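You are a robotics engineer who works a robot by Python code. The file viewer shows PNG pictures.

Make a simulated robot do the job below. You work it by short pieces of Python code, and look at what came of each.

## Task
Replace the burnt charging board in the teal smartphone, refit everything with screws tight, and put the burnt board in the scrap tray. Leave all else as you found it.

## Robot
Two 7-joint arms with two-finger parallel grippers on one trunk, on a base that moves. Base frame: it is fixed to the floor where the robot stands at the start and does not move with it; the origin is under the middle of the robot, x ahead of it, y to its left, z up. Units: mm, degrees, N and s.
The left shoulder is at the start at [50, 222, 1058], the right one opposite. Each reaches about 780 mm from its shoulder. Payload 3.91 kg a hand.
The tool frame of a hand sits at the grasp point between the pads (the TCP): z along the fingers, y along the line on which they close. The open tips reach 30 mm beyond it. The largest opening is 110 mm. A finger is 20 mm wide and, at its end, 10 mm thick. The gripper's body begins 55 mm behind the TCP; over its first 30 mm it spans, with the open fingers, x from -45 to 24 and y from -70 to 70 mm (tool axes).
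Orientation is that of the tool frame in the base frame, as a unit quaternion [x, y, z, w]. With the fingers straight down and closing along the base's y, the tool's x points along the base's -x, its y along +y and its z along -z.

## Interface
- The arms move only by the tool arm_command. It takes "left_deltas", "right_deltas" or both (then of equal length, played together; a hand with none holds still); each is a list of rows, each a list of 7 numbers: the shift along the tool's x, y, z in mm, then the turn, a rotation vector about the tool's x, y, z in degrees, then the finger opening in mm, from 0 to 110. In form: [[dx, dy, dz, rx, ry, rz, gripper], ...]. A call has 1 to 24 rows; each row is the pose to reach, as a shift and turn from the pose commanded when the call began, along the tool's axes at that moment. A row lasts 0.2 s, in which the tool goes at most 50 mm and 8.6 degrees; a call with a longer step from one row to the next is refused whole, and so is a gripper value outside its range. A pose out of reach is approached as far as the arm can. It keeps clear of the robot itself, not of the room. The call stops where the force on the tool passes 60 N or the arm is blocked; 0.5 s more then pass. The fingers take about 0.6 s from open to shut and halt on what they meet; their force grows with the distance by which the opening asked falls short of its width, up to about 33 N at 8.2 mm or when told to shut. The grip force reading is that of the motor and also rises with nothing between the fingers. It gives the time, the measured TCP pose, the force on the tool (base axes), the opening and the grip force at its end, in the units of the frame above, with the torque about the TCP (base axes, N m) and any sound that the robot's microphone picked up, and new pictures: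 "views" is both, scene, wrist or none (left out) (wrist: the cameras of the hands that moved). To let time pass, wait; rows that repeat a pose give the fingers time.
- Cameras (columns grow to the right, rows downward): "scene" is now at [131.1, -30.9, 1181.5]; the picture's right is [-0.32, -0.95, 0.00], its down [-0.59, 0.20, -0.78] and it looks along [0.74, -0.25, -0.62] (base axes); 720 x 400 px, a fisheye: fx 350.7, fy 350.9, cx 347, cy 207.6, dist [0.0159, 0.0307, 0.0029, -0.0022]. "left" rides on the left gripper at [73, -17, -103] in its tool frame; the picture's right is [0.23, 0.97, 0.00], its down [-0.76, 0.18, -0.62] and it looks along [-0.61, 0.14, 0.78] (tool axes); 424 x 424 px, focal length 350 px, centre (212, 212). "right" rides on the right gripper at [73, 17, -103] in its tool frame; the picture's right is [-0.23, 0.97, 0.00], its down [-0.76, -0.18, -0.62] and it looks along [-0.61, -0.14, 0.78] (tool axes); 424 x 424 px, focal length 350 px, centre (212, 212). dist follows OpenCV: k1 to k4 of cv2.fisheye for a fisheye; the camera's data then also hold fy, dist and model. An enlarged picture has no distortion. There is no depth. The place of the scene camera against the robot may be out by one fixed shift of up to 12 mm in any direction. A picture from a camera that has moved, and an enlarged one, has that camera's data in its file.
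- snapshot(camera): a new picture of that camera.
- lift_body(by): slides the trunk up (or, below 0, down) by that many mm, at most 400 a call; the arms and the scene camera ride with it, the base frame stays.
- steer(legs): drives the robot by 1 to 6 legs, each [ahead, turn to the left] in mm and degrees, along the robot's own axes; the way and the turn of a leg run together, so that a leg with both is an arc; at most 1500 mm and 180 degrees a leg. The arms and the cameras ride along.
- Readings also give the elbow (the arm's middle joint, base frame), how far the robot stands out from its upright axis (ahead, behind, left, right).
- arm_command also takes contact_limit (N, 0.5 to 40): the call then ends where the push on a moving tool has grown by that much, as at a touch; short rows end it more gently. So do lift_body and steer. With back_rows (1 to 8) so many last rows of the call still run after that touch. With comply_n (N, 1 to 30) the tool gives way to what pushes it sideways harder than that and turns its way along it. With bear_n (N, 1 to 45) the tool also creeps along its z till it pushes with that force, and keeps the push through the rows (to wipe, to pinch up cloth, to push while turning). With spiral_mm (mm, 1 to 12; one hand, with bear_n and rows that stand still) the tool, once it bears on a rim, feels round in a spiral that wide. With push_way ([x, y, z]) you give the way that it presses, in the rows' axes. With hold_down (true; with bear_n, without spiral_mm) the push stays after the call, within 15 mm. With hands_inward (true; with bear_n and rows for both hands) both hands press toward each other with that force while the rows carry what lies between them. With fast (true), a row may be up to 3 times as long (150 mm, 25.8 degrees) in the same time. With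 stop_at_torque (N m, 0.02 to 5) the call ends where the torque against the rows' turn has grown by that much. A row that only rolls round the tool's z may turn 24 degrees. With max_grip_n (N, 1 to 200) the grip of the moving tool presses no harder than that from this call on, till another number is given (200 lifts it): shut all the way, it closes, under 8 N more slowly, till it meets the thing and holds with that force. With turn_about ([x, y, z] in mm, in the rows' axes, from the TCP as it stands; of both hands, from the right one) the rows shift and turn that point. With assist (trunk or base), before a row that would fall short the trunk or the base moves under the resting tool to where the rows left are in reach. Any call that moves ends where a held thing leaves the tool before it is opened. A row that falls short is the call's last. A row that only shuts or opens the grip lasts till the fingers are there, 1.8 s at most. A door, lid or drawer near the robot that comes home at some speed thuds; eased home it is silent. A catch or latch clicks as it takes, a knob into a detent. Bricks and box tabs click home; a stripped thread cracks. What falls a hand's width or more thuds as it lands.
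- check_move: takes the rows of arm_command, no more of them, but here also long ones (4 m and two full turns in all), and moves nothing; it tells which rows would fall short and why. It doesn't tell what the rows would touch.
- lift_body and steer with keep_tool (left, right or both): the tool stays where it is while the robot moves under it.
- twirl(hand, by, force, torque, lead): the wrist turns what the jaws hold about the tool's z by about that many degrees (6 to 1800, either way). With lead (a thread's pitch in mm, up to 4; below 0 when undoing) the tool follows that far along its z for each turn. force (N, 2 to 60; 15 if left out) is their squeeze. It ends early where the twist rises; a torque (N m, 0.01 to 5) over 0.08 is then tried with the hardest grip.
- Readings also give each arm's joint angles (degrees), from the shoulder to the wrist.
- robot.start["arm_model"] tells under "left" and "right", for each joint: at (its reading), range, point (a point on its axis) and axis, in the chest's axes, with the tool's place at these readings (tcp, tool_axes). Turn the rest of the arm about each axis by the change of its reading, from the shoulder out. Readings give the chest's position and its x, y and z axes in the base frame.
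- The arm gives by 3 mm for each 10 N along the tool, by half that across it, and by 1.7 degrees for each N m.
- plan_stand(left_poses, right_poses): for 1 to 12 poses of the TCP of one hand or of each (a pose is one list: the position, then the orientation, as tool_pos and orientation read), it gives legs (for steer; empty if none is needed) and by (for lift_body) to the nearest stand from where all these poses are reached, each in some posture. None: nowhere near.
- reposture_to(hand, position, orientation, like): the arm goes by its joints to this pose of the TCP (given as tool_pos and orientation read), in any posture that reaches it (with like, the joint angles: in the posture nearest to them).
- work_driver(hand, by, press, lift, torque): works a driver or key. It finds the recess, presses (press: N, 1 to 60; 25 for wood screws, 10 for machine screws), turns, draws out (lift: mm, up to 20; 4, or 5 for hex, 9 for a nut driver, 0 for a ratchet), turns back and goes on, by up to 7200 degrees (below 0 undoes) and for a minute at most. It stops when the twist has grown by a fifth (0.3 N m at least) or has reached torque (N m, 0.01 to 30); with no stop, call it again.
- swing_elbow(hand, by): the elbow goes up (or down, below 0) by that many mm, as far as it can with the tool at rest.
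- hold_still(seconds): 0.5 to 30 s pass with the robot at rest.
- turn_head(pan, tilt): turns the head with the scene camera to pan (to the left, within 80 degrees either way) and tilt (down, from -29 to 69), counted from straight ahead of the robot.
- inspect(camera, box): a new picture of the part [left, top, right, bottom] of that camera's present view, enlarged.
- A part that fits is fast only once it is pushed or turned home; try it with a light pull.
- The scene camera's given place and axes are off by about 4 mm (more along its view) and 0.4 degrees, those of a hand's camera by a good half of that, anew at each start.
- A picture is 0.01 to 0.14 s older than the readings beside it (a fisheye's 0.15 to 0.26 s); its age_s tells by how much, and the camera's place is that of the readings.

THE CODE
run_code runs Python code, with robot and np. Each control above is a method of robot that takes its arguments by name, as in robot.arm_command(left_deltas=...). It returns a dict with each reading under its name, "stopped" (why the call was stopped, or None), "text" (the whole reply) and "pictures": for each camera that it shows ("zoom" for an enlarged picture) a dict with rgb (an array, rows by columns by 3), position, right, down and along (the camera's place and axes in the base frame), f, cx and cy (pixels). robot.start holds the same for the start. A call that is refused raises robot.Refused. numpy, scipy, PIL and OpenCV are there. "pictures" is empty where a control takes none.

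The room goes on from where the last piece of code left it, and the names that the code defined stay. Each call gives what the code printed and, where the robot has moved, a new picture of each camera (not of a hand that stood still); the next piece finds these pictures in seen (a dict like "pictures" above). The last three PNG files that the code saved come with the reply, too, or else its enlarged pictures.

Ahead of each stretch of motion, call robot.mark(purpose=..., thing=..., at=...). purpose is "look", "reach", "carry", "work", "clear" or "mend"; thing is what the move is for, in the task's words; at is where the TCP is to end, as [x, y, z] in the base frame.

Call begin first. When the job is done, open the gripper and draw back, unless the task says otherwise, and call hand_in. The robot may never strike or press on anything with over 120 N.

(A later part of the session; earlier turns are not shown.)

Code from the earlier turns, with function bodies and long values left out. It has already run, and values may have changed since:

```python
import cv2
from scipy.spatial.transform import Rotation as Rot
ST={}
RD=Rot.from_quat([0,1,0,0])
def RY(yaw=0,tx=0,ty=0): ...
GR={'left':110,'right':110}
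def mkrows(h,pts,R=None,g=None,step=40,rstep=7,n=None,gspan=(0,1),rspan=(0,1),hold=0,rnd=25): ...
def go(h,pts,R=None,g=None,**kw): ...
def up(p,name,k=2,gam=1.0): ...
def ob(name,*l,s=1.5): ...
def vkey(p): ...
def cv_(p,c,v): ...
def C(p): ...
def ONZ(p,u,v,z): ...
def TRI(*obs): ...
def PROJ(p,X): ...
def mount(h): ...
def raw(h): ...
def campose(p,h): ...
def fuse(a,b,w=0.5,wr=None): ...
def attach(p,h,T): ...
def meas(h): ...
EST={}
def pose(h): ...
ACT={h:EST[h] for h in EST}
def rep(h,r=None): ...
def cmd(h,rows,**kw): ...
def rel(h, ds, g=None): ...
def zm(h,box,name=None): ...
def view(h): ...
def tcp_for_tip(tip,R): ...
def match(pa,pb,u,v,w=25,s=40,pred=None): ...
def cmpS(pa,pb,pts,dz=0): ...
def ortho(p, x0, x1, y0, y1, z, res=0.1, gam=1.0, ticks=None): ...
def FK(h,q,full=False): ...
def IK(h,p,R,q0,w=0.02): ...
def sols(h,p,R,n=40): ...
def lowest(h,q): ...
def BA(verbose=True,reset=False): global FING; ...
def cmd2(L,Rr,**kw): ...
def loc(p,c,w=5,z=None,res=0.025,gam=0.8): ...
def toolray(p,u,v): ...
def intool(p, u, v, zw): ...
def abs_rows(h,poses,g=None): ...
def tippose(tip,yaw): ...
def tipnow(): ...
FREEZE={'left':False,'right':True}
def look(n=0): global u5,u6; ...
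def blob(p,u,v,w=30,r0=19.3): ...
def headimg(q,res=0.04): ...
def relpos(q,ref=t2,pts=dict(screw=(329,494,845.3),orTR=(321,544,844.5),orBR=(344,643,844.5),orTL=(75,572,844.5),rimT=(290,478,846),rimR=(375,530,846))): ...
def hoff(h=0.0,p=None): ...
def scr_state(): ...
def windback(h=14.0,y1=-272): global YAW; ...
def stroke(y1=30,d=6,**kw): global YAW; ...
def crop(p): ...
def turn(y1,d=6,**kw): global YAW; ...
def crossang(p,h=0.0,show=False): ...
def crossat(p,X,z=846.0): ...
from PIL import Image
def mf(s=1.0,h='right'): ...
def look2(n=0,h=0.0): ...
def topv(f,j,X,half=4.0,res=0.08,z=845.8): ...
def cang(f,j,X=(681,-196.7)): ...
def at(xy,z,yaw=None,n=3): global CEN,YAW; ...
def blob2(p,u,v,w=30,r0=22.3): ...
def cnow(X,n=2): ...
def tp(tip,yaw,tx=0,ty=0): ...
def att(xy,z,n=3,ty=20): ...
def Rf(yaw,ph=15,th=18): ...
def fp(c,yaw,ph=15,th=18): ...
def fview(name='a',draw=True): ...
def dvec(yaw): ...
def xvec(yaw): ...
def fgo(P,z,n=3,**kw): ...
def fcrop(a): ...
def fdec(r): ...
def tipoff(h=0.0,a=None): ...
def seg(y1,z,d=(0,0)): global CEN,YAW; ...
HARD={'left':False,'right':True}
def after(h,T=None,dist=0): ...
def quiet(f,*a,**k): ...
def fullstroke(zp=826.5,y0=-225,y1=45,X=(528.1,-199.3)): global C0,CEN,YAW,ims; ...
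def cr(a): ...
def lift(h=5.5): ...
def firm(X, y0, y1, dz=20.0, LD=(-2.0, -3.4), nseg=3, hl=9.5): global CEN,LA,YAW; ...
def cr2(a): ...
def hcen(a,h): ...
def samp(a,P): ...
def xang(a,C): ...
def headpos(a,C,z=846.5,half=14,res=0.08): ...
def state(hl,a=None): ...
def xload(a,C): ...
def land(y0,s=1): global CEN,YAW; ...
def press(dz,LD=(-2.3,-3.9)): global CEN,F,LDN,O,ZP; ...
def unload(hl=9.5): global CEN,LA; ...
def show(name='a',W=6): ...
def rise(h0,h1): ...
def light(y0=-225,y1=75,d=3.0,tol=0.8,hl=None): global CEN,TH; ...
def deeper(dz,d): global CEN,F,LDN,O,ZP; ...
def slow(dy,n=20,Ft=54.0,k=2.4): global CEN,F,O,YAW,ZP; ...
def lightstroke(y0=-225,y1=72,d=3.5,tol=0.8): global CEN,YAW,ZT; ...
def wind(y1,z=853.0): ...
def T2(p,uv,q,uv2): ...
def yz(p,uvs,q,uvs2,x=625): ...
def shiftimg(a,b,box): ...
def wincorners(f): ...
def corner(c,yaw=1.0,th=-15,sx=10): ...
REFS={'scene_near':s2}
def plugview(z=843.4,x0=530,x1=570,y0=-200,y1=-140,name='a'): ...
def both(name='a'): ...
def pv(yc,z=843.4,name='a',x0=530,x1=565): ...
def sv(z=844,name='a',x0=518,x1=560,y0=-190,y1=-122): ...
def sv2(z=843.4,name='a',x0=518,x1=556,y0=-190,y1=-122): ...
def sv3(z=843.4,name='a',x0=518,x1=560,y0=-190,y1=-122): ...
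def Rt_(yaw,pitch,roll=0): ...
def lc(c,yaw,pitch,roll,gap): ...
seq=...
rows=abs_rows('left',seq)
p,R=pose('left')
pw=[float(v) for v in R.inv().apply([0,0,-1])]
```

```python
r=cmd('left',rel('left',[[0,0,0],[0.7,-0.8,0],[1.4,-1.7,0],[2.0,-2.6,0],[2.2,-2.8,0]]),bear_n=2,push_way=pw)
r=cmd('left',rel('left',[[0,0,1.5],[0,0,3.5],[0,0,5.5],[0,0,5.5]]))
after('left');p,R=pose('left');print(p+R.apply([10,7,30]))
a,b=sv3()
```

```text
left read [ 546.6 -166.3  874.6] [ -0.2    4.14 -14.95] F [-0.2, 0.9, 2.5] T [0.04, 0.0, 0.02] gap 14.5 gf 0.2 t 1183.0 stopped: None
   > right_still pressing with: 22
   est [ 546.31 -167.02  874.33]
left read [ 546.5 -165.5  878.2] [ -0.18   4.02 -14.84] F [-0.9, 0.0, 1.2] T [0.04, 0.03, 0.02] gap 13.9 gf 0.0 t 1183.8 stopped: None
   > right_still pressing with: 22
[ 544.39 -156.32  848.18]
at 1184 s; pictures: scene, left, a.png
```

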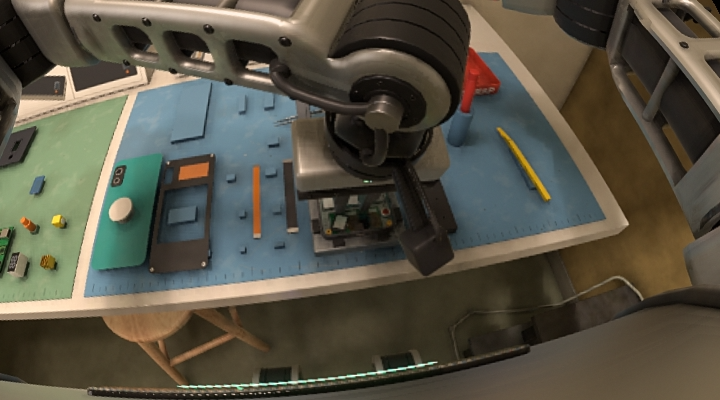

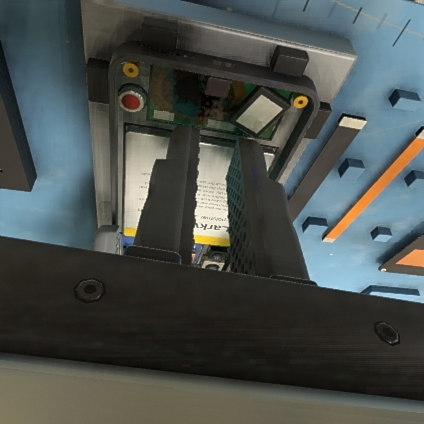

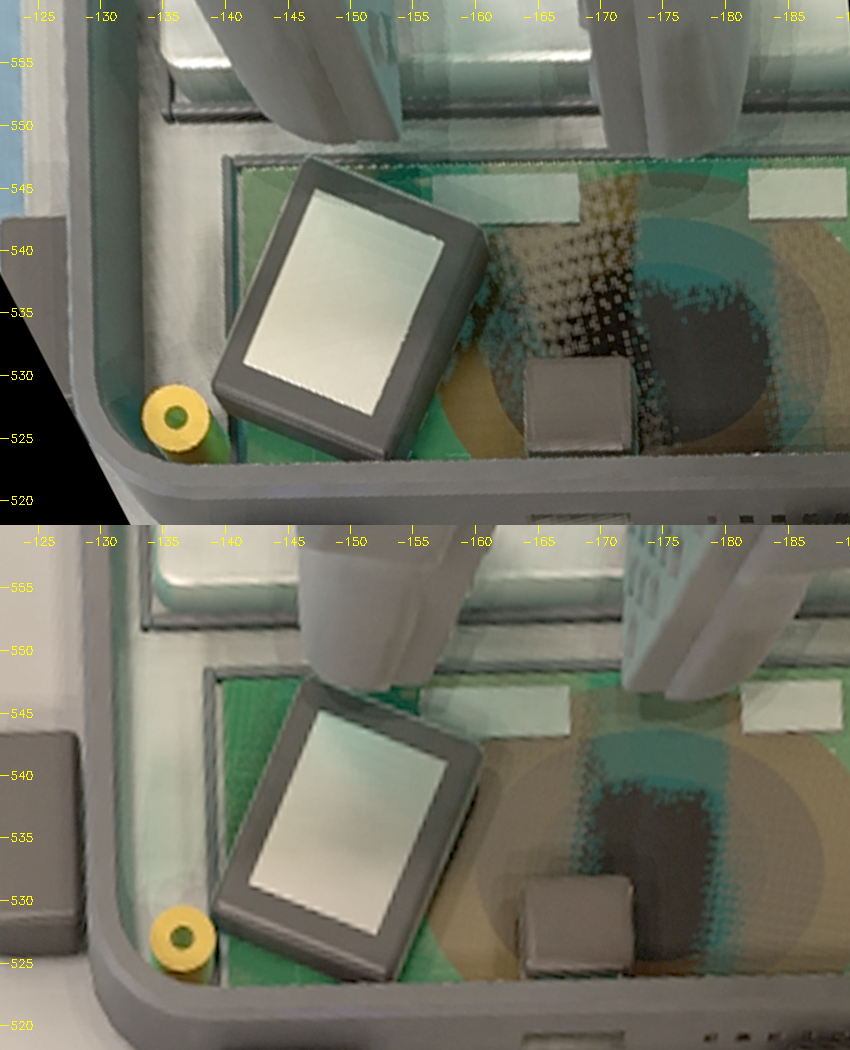

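```python
robot.mark(purpose='reach',thing='speaker',at=[542.5,-152.2,873])
def mc(c,yaw,pitch,roll=0):
    R=Rt_(yaw,pitch,roll);return np.array(c,float)-R.apply([10,0,30]),R
pt,Rt=mc([540.7,-151.6,848.3],-22,-15)
r=go('left',[pt],Rt,18,n=6,hold=2)
def sv4(z=843.4,name='a',x0=518,x1=560,y0=-190,y1=-122):
    a=zm('left',[140,50,300,190]);b=zm('scene',[320,195,385,240])
    A=ortho(a,x0,x1,y0,y1,z,0.08,0.6,5);B=ortho(b,x0,x1,y0,y1,z,0.08,0.55,5)
    p,R=ACT['left'];g=ST['left_finger_gap']/2
    for s in(1,-1):
        P=[p+R.apply([x,s*y,30]) for x,y in((10,g),(10,g+10),(-10,g+10),(-10,g))]
        cv2.polylines(A,[np.array([[(y1-q[1])/0.08,(x1-q[0])/0.08] for q in P]).round().astype(np.int32)],True,(255,0,0),1)
    Image.fromarray(np.vstack([A,B])).save(name+'.png');return a,b
a,b=sv4()
```

```text
left read [ 541.6 -153.   879.5] [-21.22  -5.34 -13.99] F [0.7, -0.4, 0.1] T [0.02, 0.02, 0.02] gap 18.1 gf 0.1 t 1185.6 stopped: None
   > left_mean force: [0.3, -0.1, -0.33]
   > right_mean force: [-0.55, -1.7, 20.85]
   > right_still pressing with: 22
at 1186 s; pictures: scene, left, a.png
```

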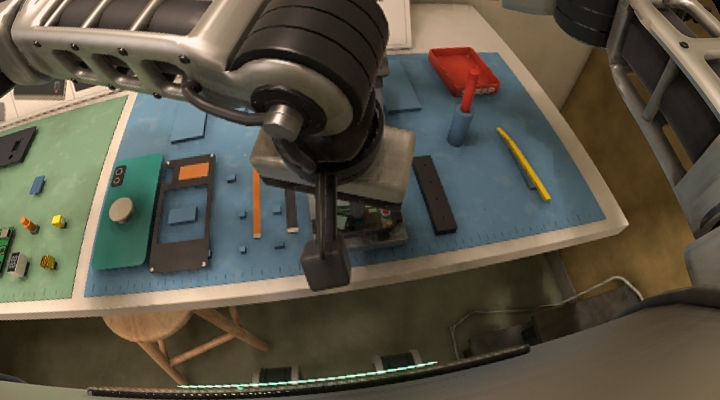

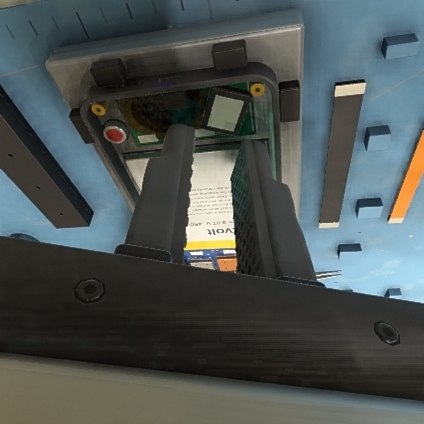

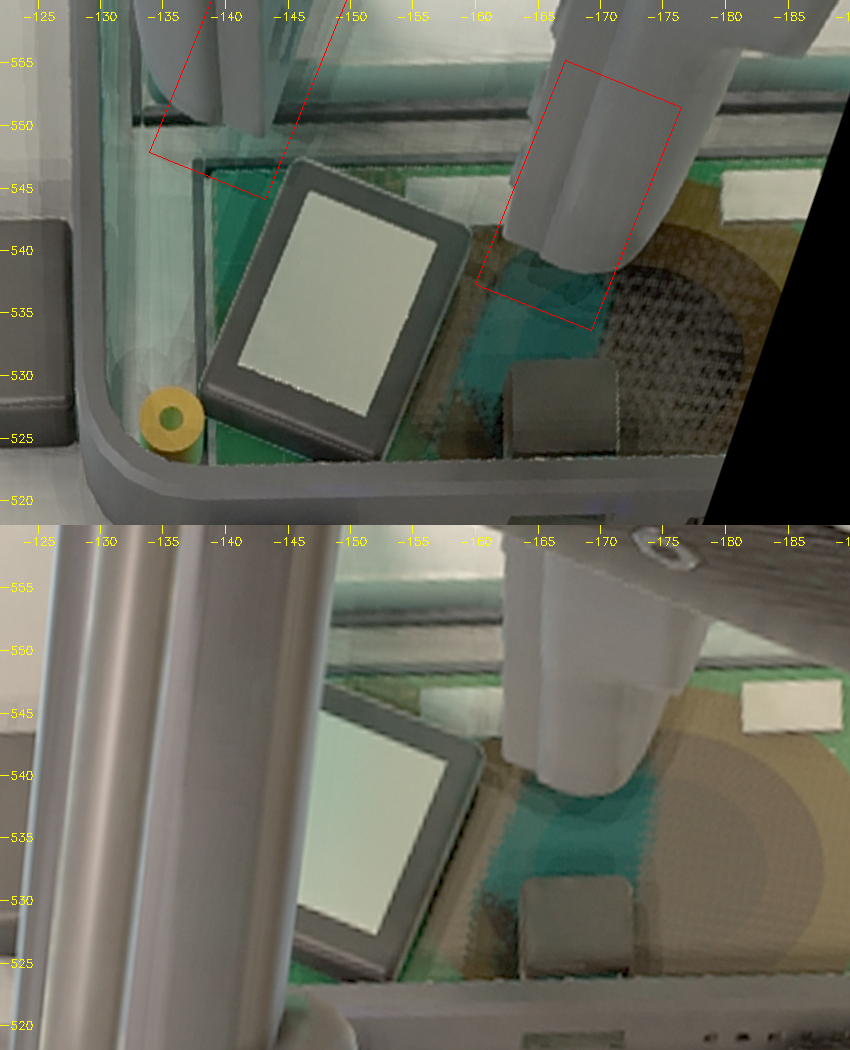

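```python
r=cmd('left',rel('left',[[-0.4,0.6,-2],[-0.55,0.75,-4],[-0.55,0.75,-5.2],[-0.55,0.75,-6.1],[-0.55,0.75,-6.8],[-0.55,0.75,-6.8]]),contact_limit=2.5)
a,b=sv4(name='b')
if not r['stopped']:
    robot.mark(purpose='carry',thing='speaker',at=[700,-40,855])
    r=cmd('left',rel('left',[[0,0,0]]*5,0),max_grip_n=15)
    r=cmd('left',rel('left',[[0,0,1],[0,0,3],[0,0,5],[0,0,6],[0,0,6]],0))
    a,b=sv4()
```

```text
left read [ 543.  -152.8  873.8] [-21.22  -5.34 -13.99] F [1.1, -0.4, 0.3] T [0.02, -0.01, 0.0] gap 18.1 gf 0.0 t 1187.0 stopped: None
   > right_still pressing with: 22
left read [ 542.9 -153.1  873.4] [-21.22  -5.2  -13.88] F [-0.7, 0.1, 1.1] T [-0.01, 0.0, -0.02] gap 15.4 gf 12.2 t 1188.4 stopped: None
   > left_mean force: [0.01, 0.13, 0.71]
   > right_mean force: [-0.64, -1.63, 20.8]
   > right_still pressing with: 22
left read [ 542.7 -152.1  879.4] [-21.22  -5.2  -13.88] F [-0.4, -0.1, 0.5] T [0.0, 0.01, -0.01] gap 15.4 gf 13.3 t 1189.5 stopped: None
   > right_still pressing with: 22
at 1190 s; pictures: scene, b.png, a.png
```

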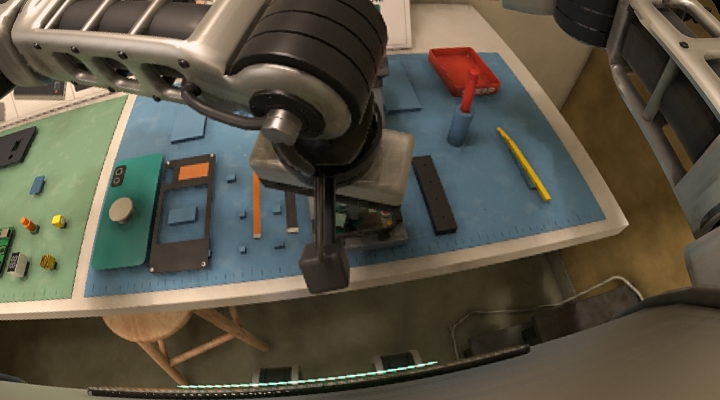

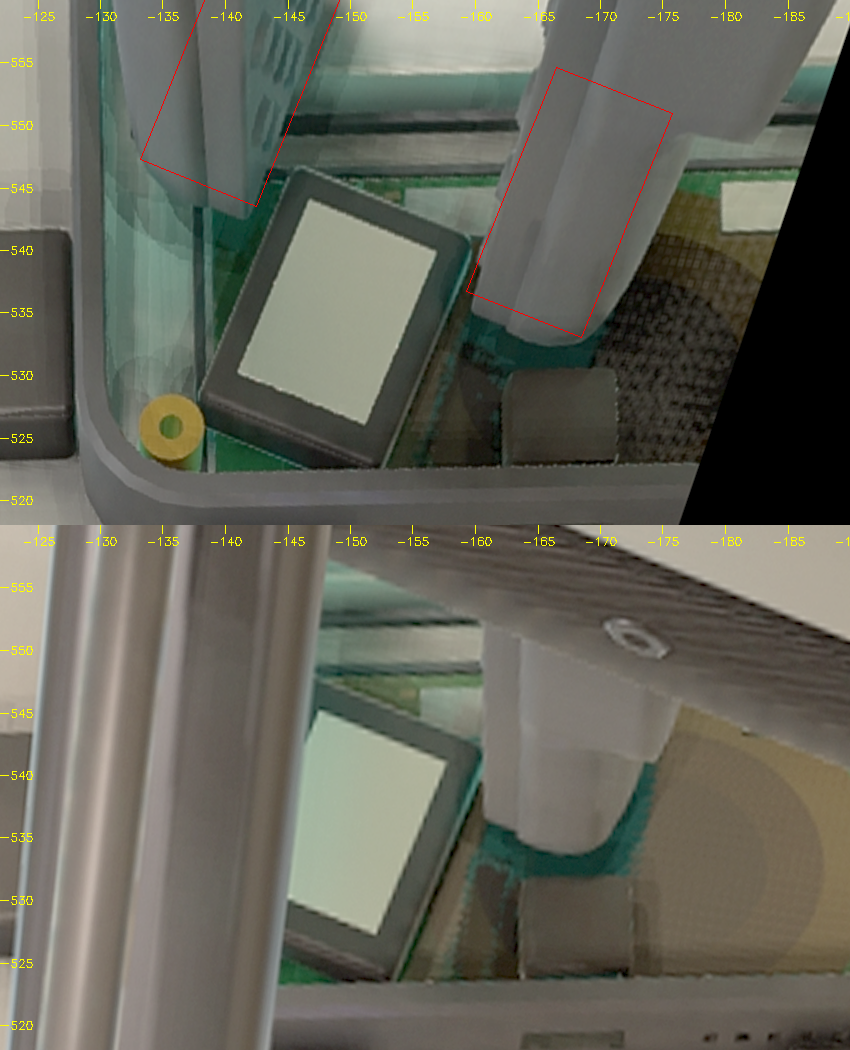

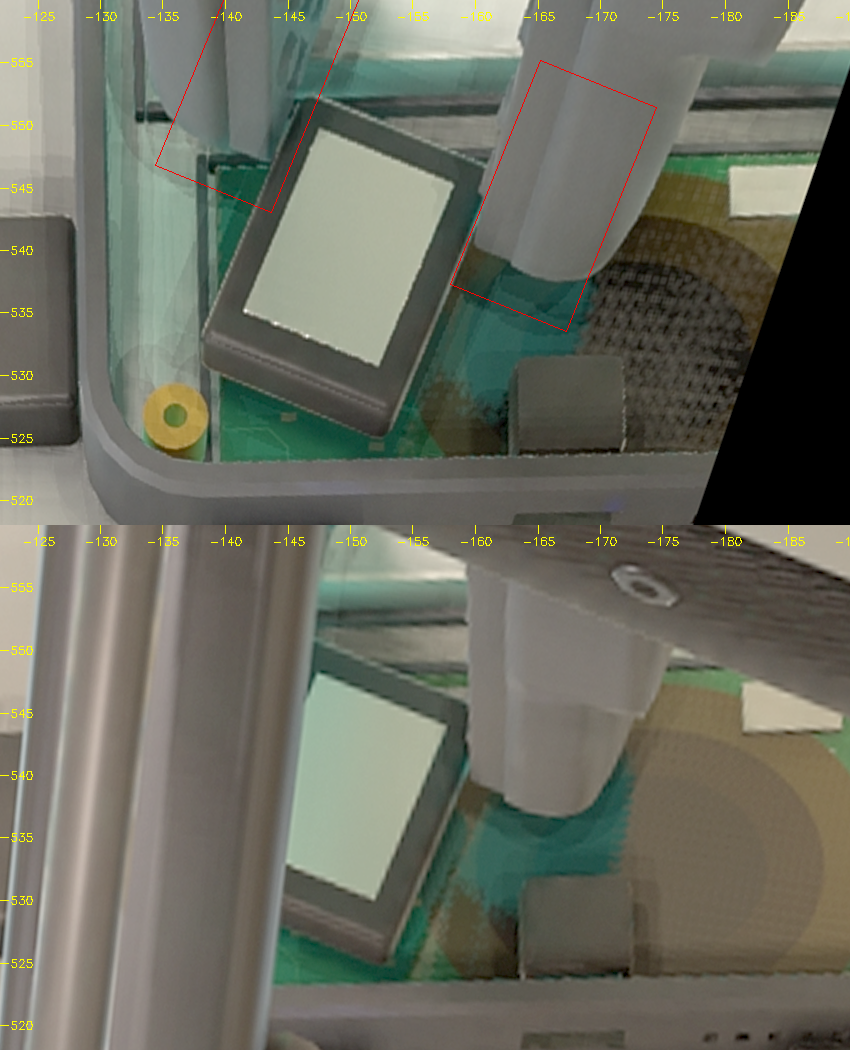

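```python
robot.mark(purpose='carry',thing='speaker',at=[704,-47,856])
FREEZE['left']=False;HARD['left']=False;FREEZE['right']=False;HARD['right']=False
pl,Rl=pose('left')
pt,Rt=mc([702,-45,829],-55,-15)
L=mkrows('left',[pl+[0,3,16],[565,-10,897],[680,-12,890],pt],Rt,0,n=22,rnd=30,rspan=(0.1,0.9),hold=1)
after('right');pr,Rr_=pose('right');print(pr)
EST['right']=(pr-[0,0,9.5],Rr_)
Rr=[[0,0,0,0,0,0,66.]]*4+mkrows('right',[pr+[6,0,30],[560,-168.5,915],[535,-168.5,890]],RY(1),14,n=19,rspan=(0.25,0.95),gspan=(0.45,0.9),rnd=20)
# clearance along the way
for i in range(0,23,2):
    print(i,np.round(pl+Rl.apply(L[i][:3])),np.round(EST['right'][0]+Rr_.apply(Rr[i][:3])),round(np.linalg.norm(Rr[i][3:6])))
print(robot.check_move(left_deltas=L)['text']);print(robot.check_move(right_deltas=Rr)['text'])
```

```text
[ 635.47 -166.31  874.72]
0 [ 542. -151.  881.] [ 635. -166.  865.] 0
2 [ 542. -147.  893.] [ 635. -166.  865.] 0
4 [ 547. -121.  895.] [ 636. -166.  866.] 0
6 [553. -84. 896.] [ 637. -166.  875.] 0
8 [559. -48. 896.] [ 639. -166.  892.] 0
10 [574. -16. 896.] [ 626. -167.  906.] 5
12 [610. -11. 894.] [ 605. -167.  909.] 13
14 [648. -11. 892.] [ 585. -168.  912.] 22
16 [682. -19. 884.] [ 564. -168.  912.] 30
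18 [696. -36. 869.] [ 547. -168.  902.] 39
20 [702. -45. 862.] [ 538. -168.  893.] 43
22 [703. -47. 861.] [ 535. -168.  890.] 43
every row is in reach
right hand would fall short: row 15, 16, 17, 18, 19, 20, 21, 22, 23 (row 15: the arm would meet the other arm; short by 3.0 mm and 1.0 degrees; no clear posture reaches the last pose from here; it does with the base -100.0 mm ahead and 0.0 to the left; it does with the tool turned by [21.0, 22.0, 0.0] degrees about the base axes; with assist the robot looks for a place from which the rows are in reach)
at 1190 s; pictures: scene
```

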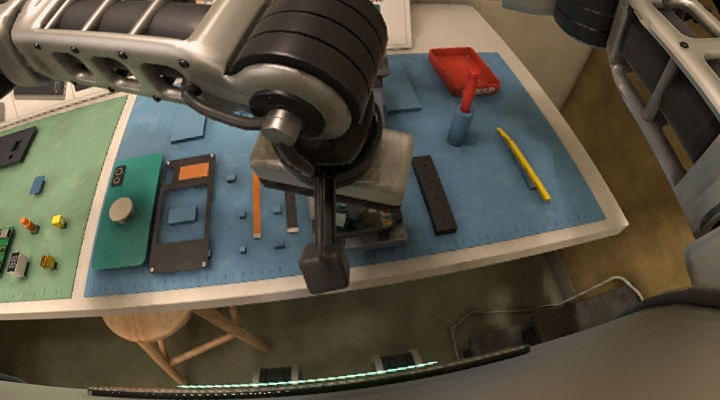

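```python
t=robot.check_move(left_deltas=L,right_deltas=Rr)['text'];print(t)
if 'every row' in t:
    r=cmd2(L,Rr)
    a=view('left');up(a,'a',2,0.6)
    b=zm('right',[110,40,310,190]);Image.fromarray(ortho(b,515,560,-205,-130,842.2,0.08,0.6,5)).save('b.png')
```

```text
every row is in reach
left read [702.8 -47.7 859.6] [-54.08 -11.91  -8.67] F [0.4, -0.2, 0.1] T [0.0, 0.02, 0.03] gap 15.4 gf 13.0 t 1195.2 stopped: None
   meas-cmd [ 0.3  -0.95 -0.67] est [703.25 -47.07 860.2 ] [-54.04 -12.09  -8.74]
right read [ 534.2 -170.2  888.8] [ 0.91  0.35 -0.8 ] F [-0.4, -0.1, 0.3] T [0.0, 0.01, 0.01] gap 14.1 gf 0.0 t 1195.2 stopped: None
   meas-cmd [-1.1  -0.97 -1.56] est [ 534.43 -169.    889.19] [ 0.95  0.18 -0.4 ]
at 1195 s; pictures: scene, right, left, a.png, b.png
```

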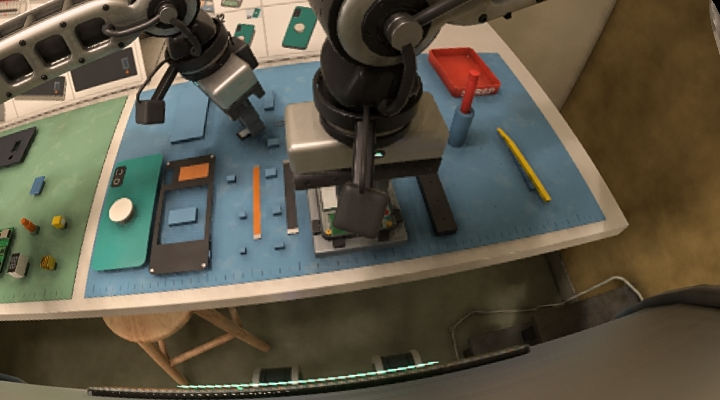

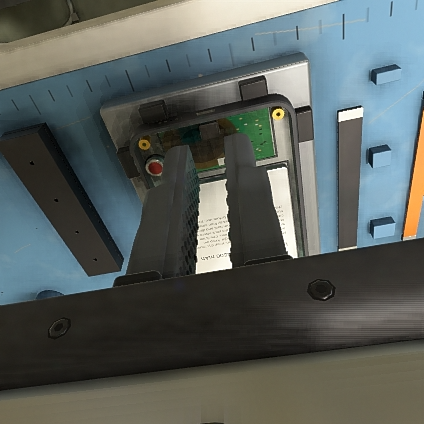

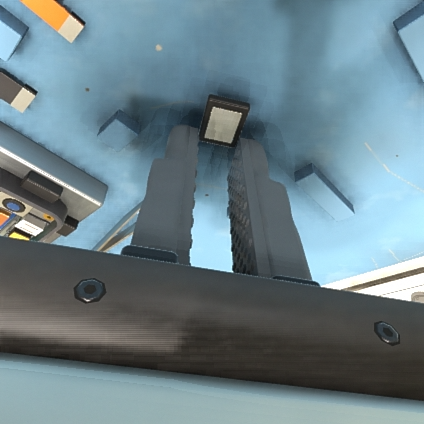

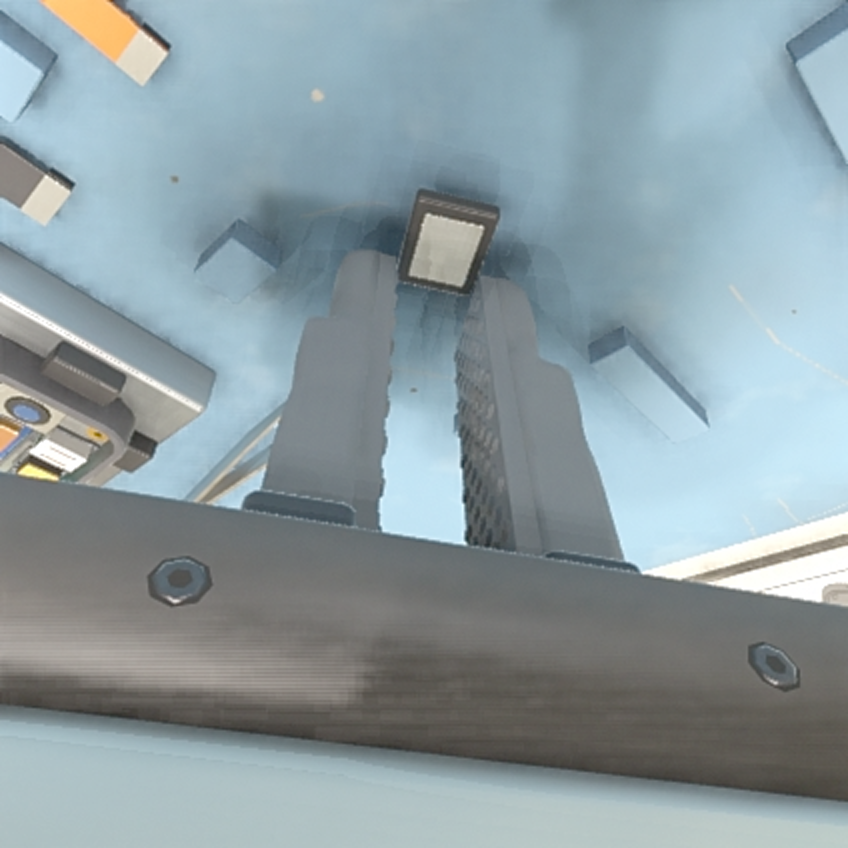

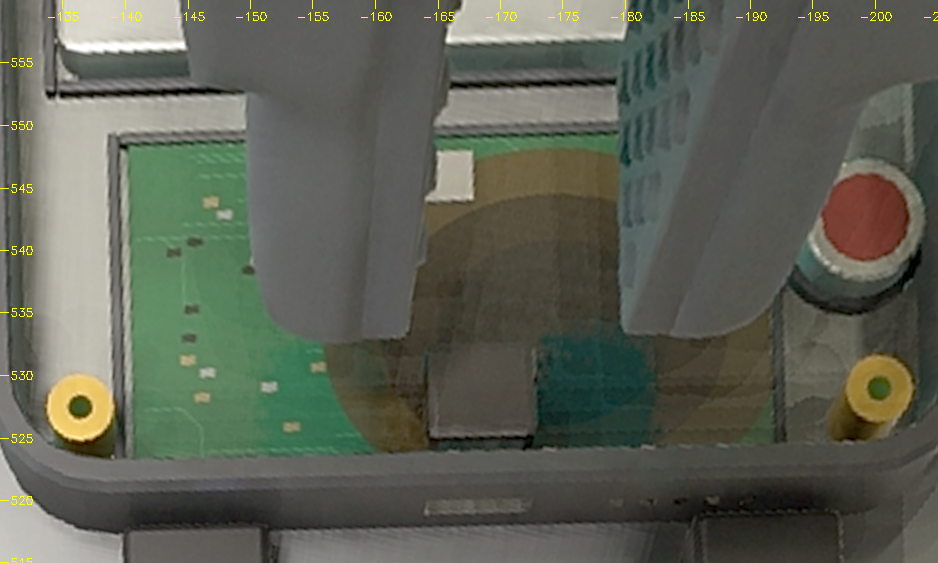

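```python
FREEZE['left']=True;HARD['left']=True
REFS['board_right']=b
r=cmd('left',rel('left',[[0,0,z] for z in (-2,-3.5,-4.3,-5,-5.7,-6.4,-7.1,-7.8)],0),contact_limit=2.0)
p,R=pose('left');print('corner',p+R.apply([10,0,30]))
PHL,RHL=corner([626,-166.6,846.9],1.0,40,-10);print(PHL)
Lh=mkrows('left',[p+[0,0,45],[660,-150,915],PHL+[0.5,0,5]],RHL,66,n=20,rspan=(0.1,0.9),gspan=(0.15,0.6),hold=1)
print(robot.check_move(left_deltas=Lh)['text'])
```

```text
left read [703.5 -47.8 855.7] [-54.07 -11.96  -8.77] F [0.3, 0.0, -0.5] T [-0.01, 0.02, -0.04] gap 15.4 gf 12.1 t 1197.3 stopped: stopped in row 8 (left hand): the force on the tool changed by as much as was asked; the commanded pose now lies on the row's line, as far along as the tool got
   > stopped in row 8 (left hand): the force on the tool changed by as much as was asked; the commanded pose now lies on the row's line, as far along as the tool got
   est [703.67 -47.11 856.1 ]
corner [702.59 -45.42 824.54]
[ 637.62 -166.77  876.31]
every row is in reach
at 1197 s; pictures: scene, left
```

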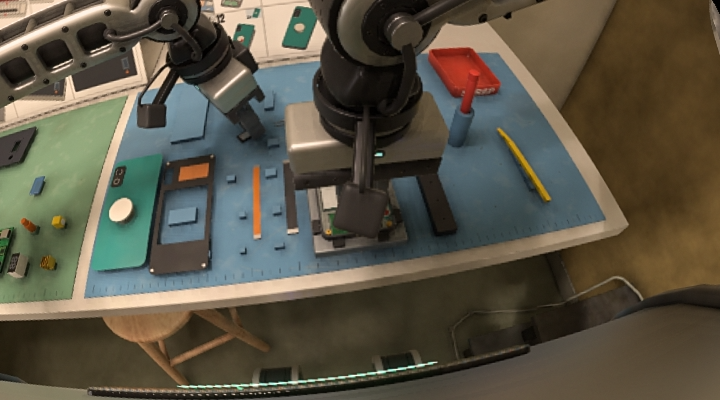

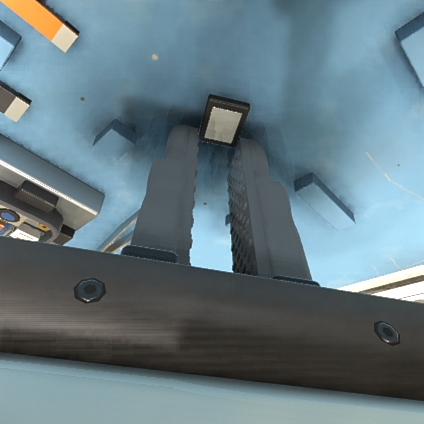

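```python
robot.mark(purpose='reach',thing='teal smartphone (hold it down)',at=[638,-166.8,876])
r=cmd('left',rel('left',[[0,0,0],[0,0,0.3],[0,0,2.5]],[20,20,20]))
FREEZE['left']=False;HARD['left']=False
Lh=mkrows('left',[p+[0,0,45],[660,-150,915],PHL+[0.5,0,5]],RHL,66,n=20,rspan=(0.1,0.9),gspan=(0.15,0.6),hold=1)
r=cmd('left',Lh)
a=view('left');Image.fromarray(ortho(a,520,690,-225,-110,846.9,0.2,0.6,10)).save('a.png')
b=zm('scene',[220,115,280,160],'b')
```

```text
left read [702.6 -47.2 857.3] [-54.08 -11.91  -8.67] F [-0.3, 0.3, -0.4] T [-0.03, 0.02, 0.0] gap 20.6 gf 0.1 t 1198.7 stopped: None
left read [ 637.7 -168.   881. ] [ 1.01 -0.25 40.49] F [-0.1, 0.4, -0.2] T [0.0, 0.04, -0.03] gap 65.6 gf 0.0 t 1203.0 stopped: None
   meas-cmd [-0.48 -0.71 -0.07] est [ 637.87 -167.15  881.27] [ 1.   -0.12 40.2 ]
at 1203 s; pictures: scene, left, a.png, b.png
```

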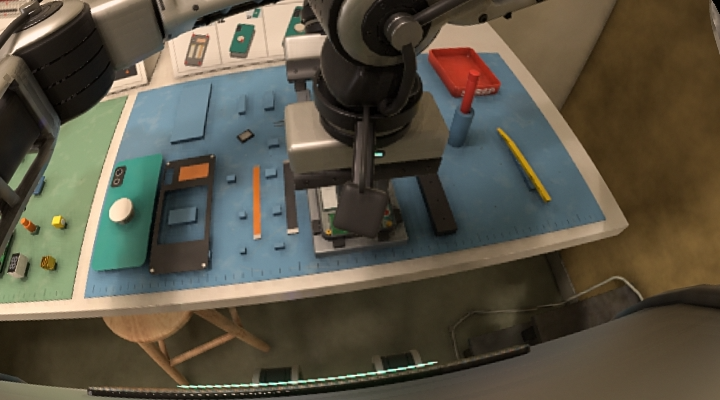

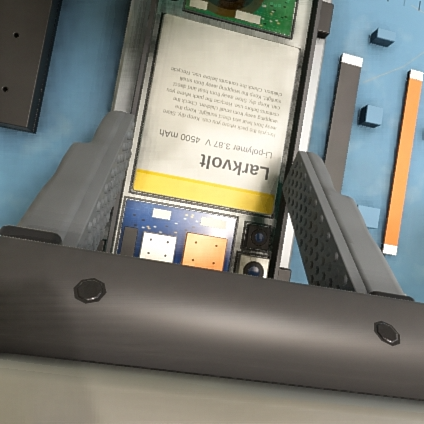

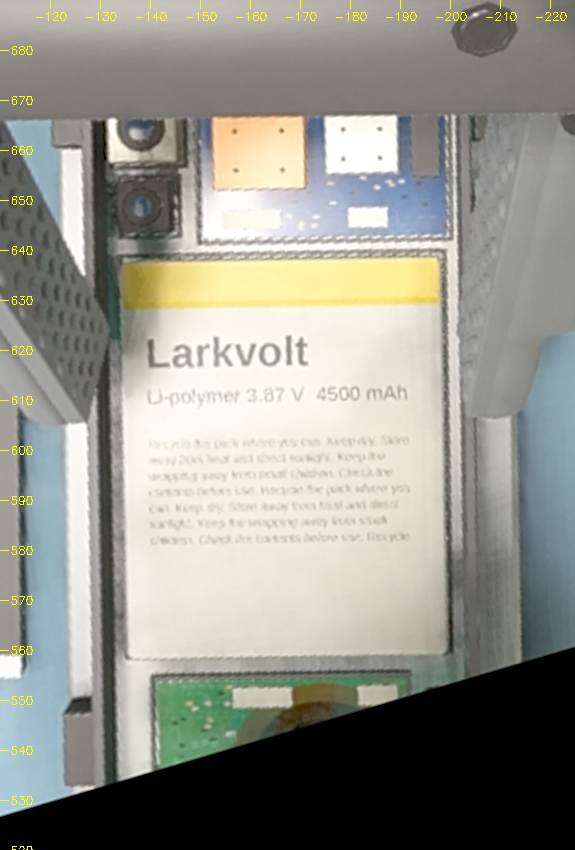

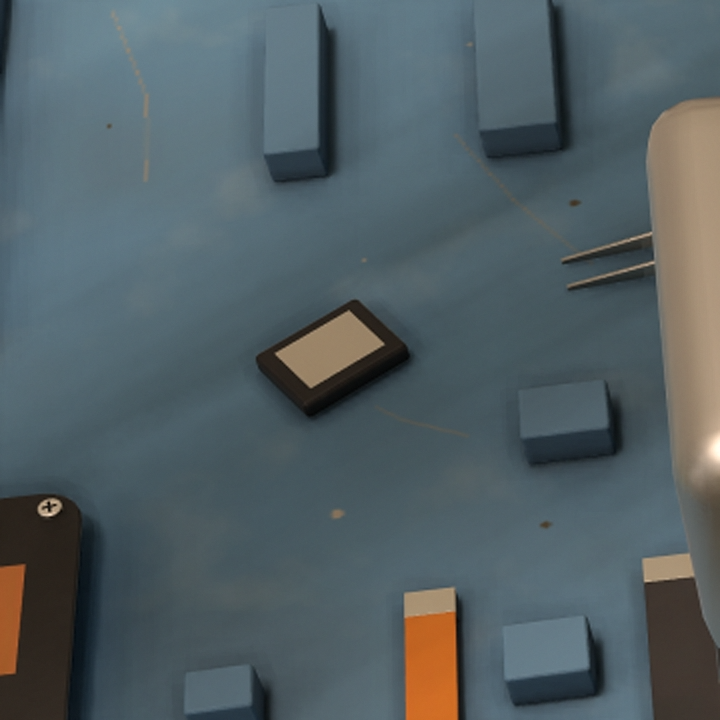

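```python
robot.mark(purpose='work',thing='teal smartphone (hold it down)',at=[637.6,-166.5,876])
p,R=pose('left')
r=cmd('left',rel('left',[[0,0.5,-2.5],[0,0.7,-5.5],[0,0.7,-7.5]]))
p,R=pose('left');pw=[float(v) for v in R.inv().apply([0,0,-1])]
r=cmd('left',[[0,0,0,0,0,0,GR['left']]]*6,bear_n=22,hold_down=True,push_way=pw)
robot.mark(purpose='reach',thing='burnt charging board',at=[534.3,-168.5,870])
FREEZE['right']=True;HARD['right']=True
r=cmd('right',abs_rows('right',[(np.array([534.4,-168.5,z]),RY(1)) for z in (885,879,875,873,872,871.2,870.5,869.8,869.1,868.4)]),contact_limit=2.5)
def bv(z=842.2,name='a',x0=515,x1=556,y0=-205,y1=-130):
    b=zm('right',[110,50,310,200]);Image.fromarray(ortho(b,x0,x1,y0,y1,z,0.08,0.6,5)).save(name+'.png');return b
b=bv()
```

```text
left read [ 637.9 -166.5  874.7] [ 0.71 -0.39 40.49] F [-0.4, 1.6, 7.1] T [-0.2, 0.12, 0.02] gap 65.5 gf 0.1 t 1203.8 stopped: None
   meas-cmd [-0.52 -0.13  2.  ] est [ 637.87 -166.45  873.77] [ 1.   -0.12 40.2 ]
left read [ 637.  -167.1  875.8] [ 0.19 -0.8  40.96] F [-1.2, 4.3, 22.6] T [-0.36, 0.33, 0.01] gap 65.1 gf 0.0 t 1205.2 stopped: None
   > left_mean force: [-0.85, 3.11, 18.99]
   > left_still pressing with: 22
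   > right_mean force: [0.04, -0.16, 0.14]
   est [ 638.15 -166.77  876.1 ]
right read [ 534.3 -168.9  870.4] [ 0.8   0.35 -0.46] F [0.6, 0.1, 0.4] T [0.01, -0.01, -0.04] gap 14.1 gf 0.0 t 1207.9 stopped: stopped in row 10 (right hand): the force on the tool changed by as much as was asked; the commanded pose now lies on the row's line, as far along as the tool got
   > left_still pressing with: 22
   > stopped in row 10 (right hand): the force on the tool changed by as much as was asked; the commanded pose now lies on the row's line, as far along as the tool got
   est [ 534.58 -168.87  870.58]
at 1208 s; pictures: scene, right, left, a.png
```

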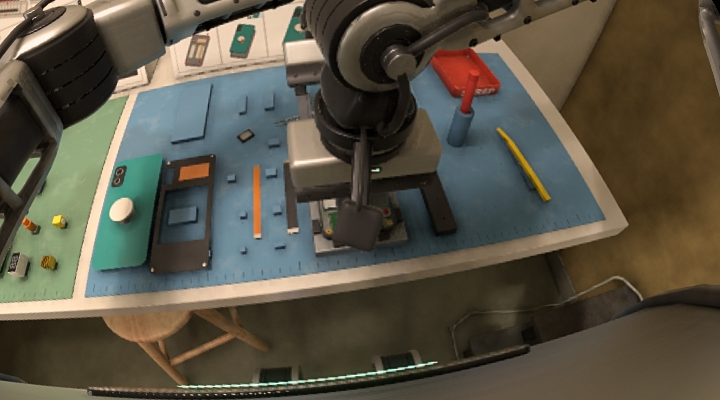

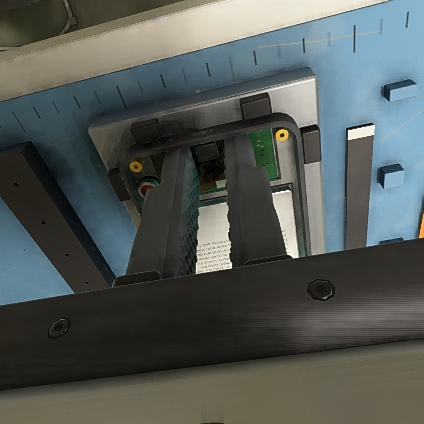

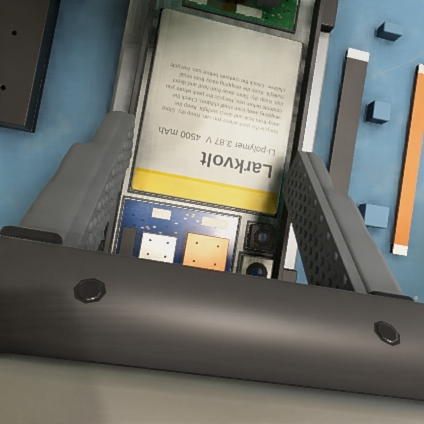

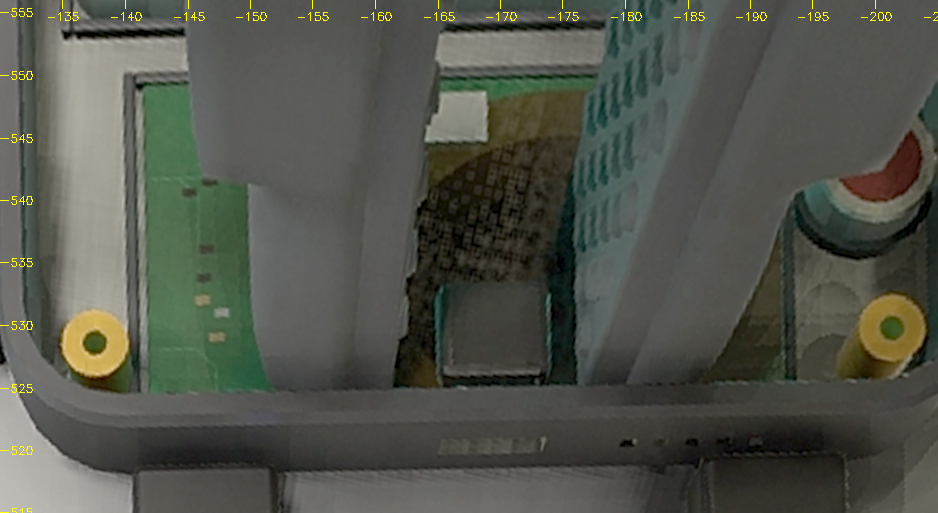

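```python
robot.mark(purpose='work',thing='burnt charging board',at=[534.6,-169.4,876])
r=cmd('right',rel('right',[[0,-0.6,0.1]]*6,0),max_grip_n=20)
b=bv()
```

```text
right read [ 533.7 -168.9  871. ] [ 0.8   0.35 -0.57] F [-0.1, -0.3, 0.6] T [-0.03, 0.02, 0.01] gap 7.9 gf 17.9 t 1209.5 stopped: None
   > left_mean force: [-0.39, 2.35, 21.7]
   > left_still pressing with: 22
   > right_mean force: [-0.44, 0.02, 1.33]
at 1210 s; pictures: scene, right, a.png
```

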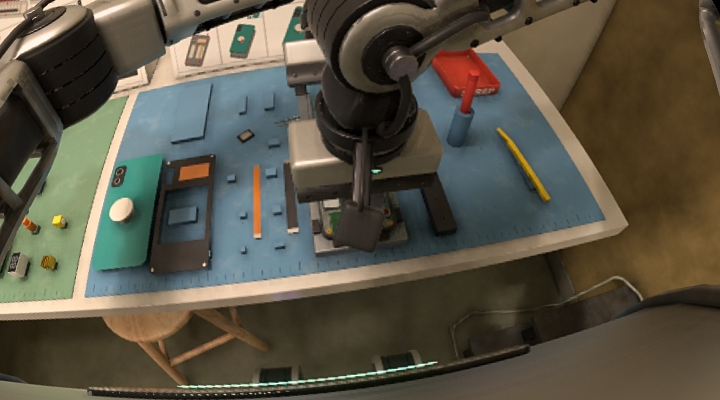

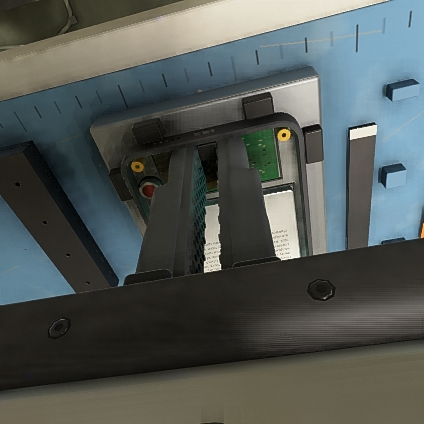

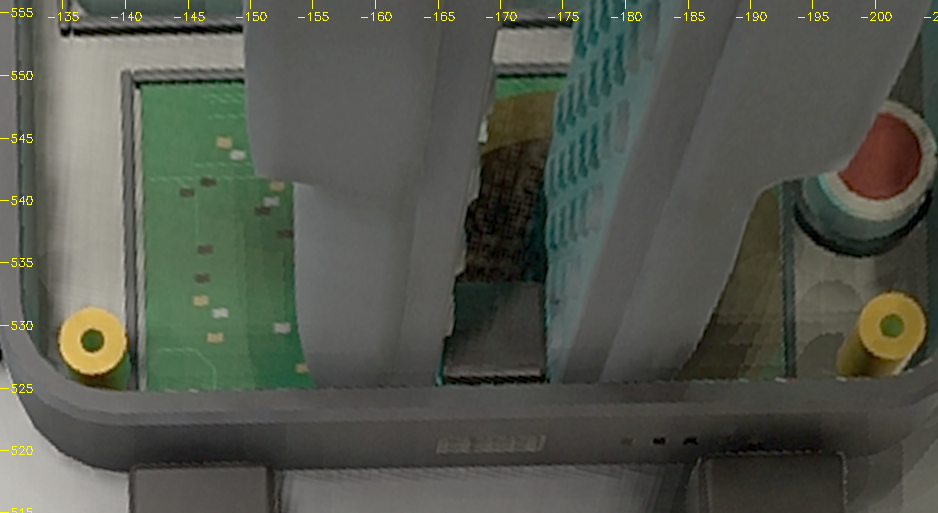

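```python
REFS['board_seated_grip']=b;SEAT_R=pose('right');SEAT_READ=np.array(ST['right_tool_pos'])
r=cmd('right',rel('right',[[0,0,z] for z in (0.8,1.5,2.2,2.8,2.8,2.8)],0))
b=bv()
```

```text
right read [ 532.8 -169.9  873. ] [ 0.8   0.35 -0.57] F [0.5, 0.2, 1.1] T [0.02, 0.0, -0.03] gap 7.9 gf 17.8 t 1211.2 stopped: None
   > left_mean force: [-0.28, 1.88, 21.73]
   > left_still pressing with: 22
   > right_mean force: [0.07, 0.15, -0.15]
at 1211 s; pictures: scene, a.png
```

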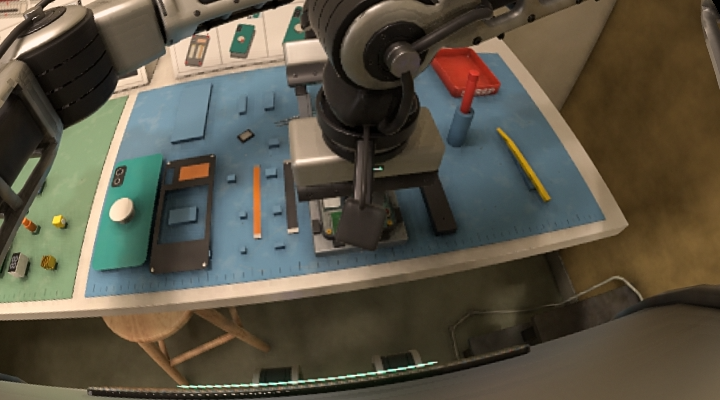

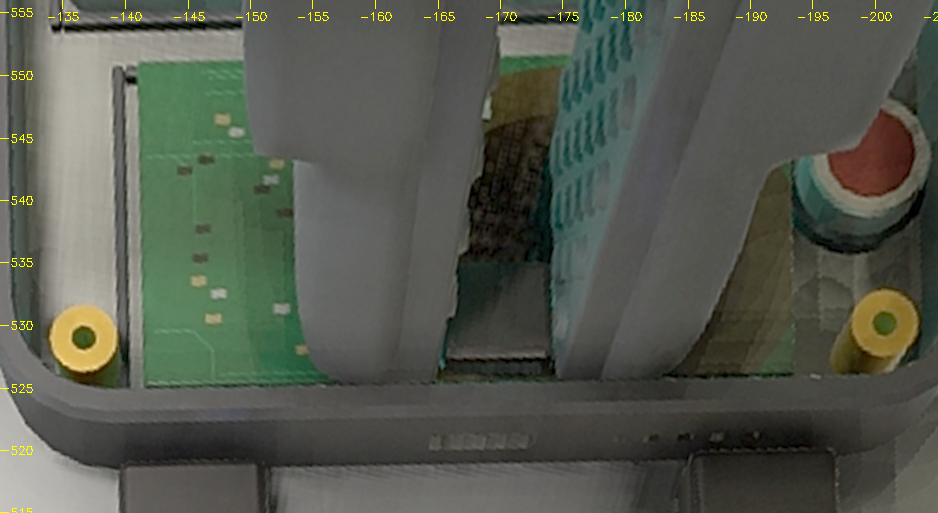

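```python
t=zm('scene',[420,35,510,110],'a')
Image.fromarray(np.hstack([ortho(t,710,870,-450,-320,z,0.3,0.8,10) for z in (823,838)])).save('b.png')
w=zm('scene',[520,0,660,140],'c')
for u,v in ((215,545),(470,40)):
    print(ONZ(w,u,v,0))
print(ST['right_elbow'],ST['right_joint angles'],ST['chest position'])
```

```text
[ 1602.92 -1697.69     0.  ]
[ 4123.82 -4228.74     0.  ]
[557.7, -441.4, 1160.8] [112.6, 22.3, -109.1, 128.5, -79.8, 69.3, -80.7] [249.9, -120.1, 1057.0]
at 1211 s; pictures: a.png, b.png, c.png
```

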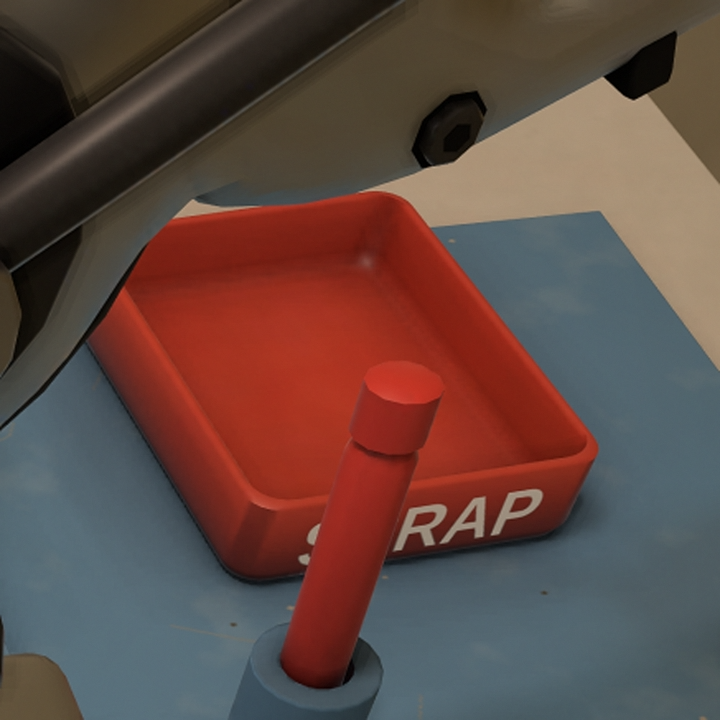

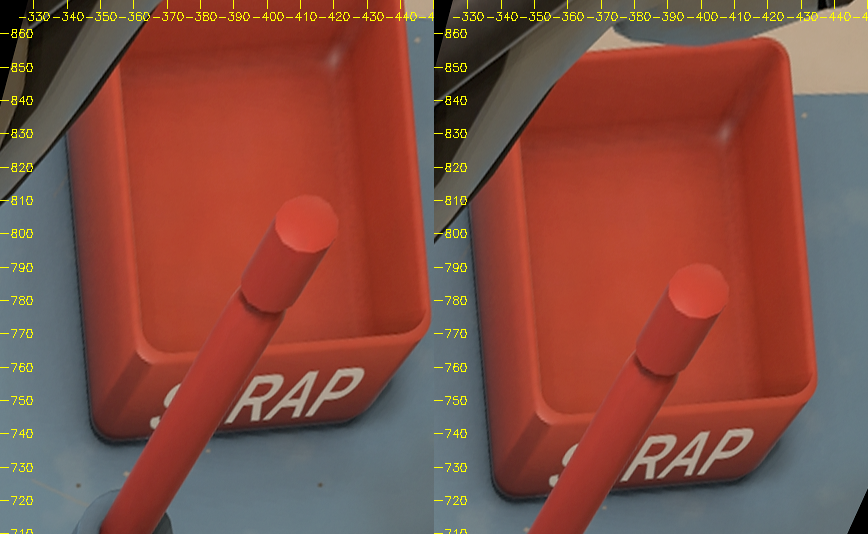

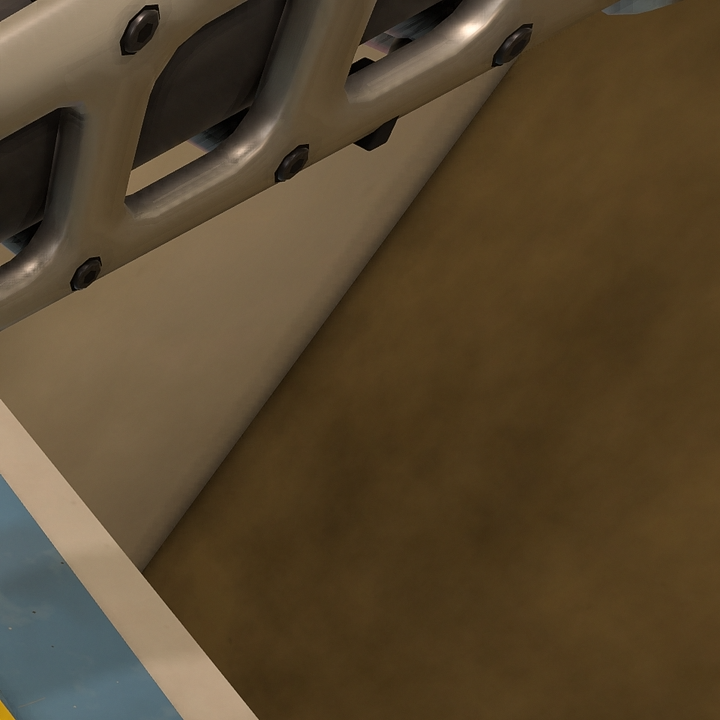

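```python
robot.mark(purpose='carry',thing='burnt charging board',at=[778,-386,856])
FREEZE['right']=False;HARD['right']=False
p,R=pose('right')
rows=mkrows('right',[p+[1,0,30],[560,-300,915],[630,-395,915],[776,-388,905],[778,-386,865]],RY(3),0,n=22,rnd=35,hold=1)
t=robot.check_move(right_deltas=rows)['text'];print(t)
if 'every row' in t:
    r=cmd('right',rows)
    a=view('right');up(a,'a',2,0.7)
    b=zm('scene',[320,195,395,240],'b');REFS['scene_empty']=b
```

```text
every row is in reach
right read [ 778.6 -385.5  863.8] [ 2.98 -0.23 -0.01] F [0.0, 0.4, 0.2] T [0.03, 0.01, -0.02] gap 7.9 gf 17.9 t 1216.0 stopped: None
   > left_still pressing with: 22
   meas-cmd [ 0.28  1.1  -1.02] est [ 778.17 -385.33  864.38] [ 2.99 -0.14  0.02]
at 1216 s; pictures: scene, right, a.png, b.png
```

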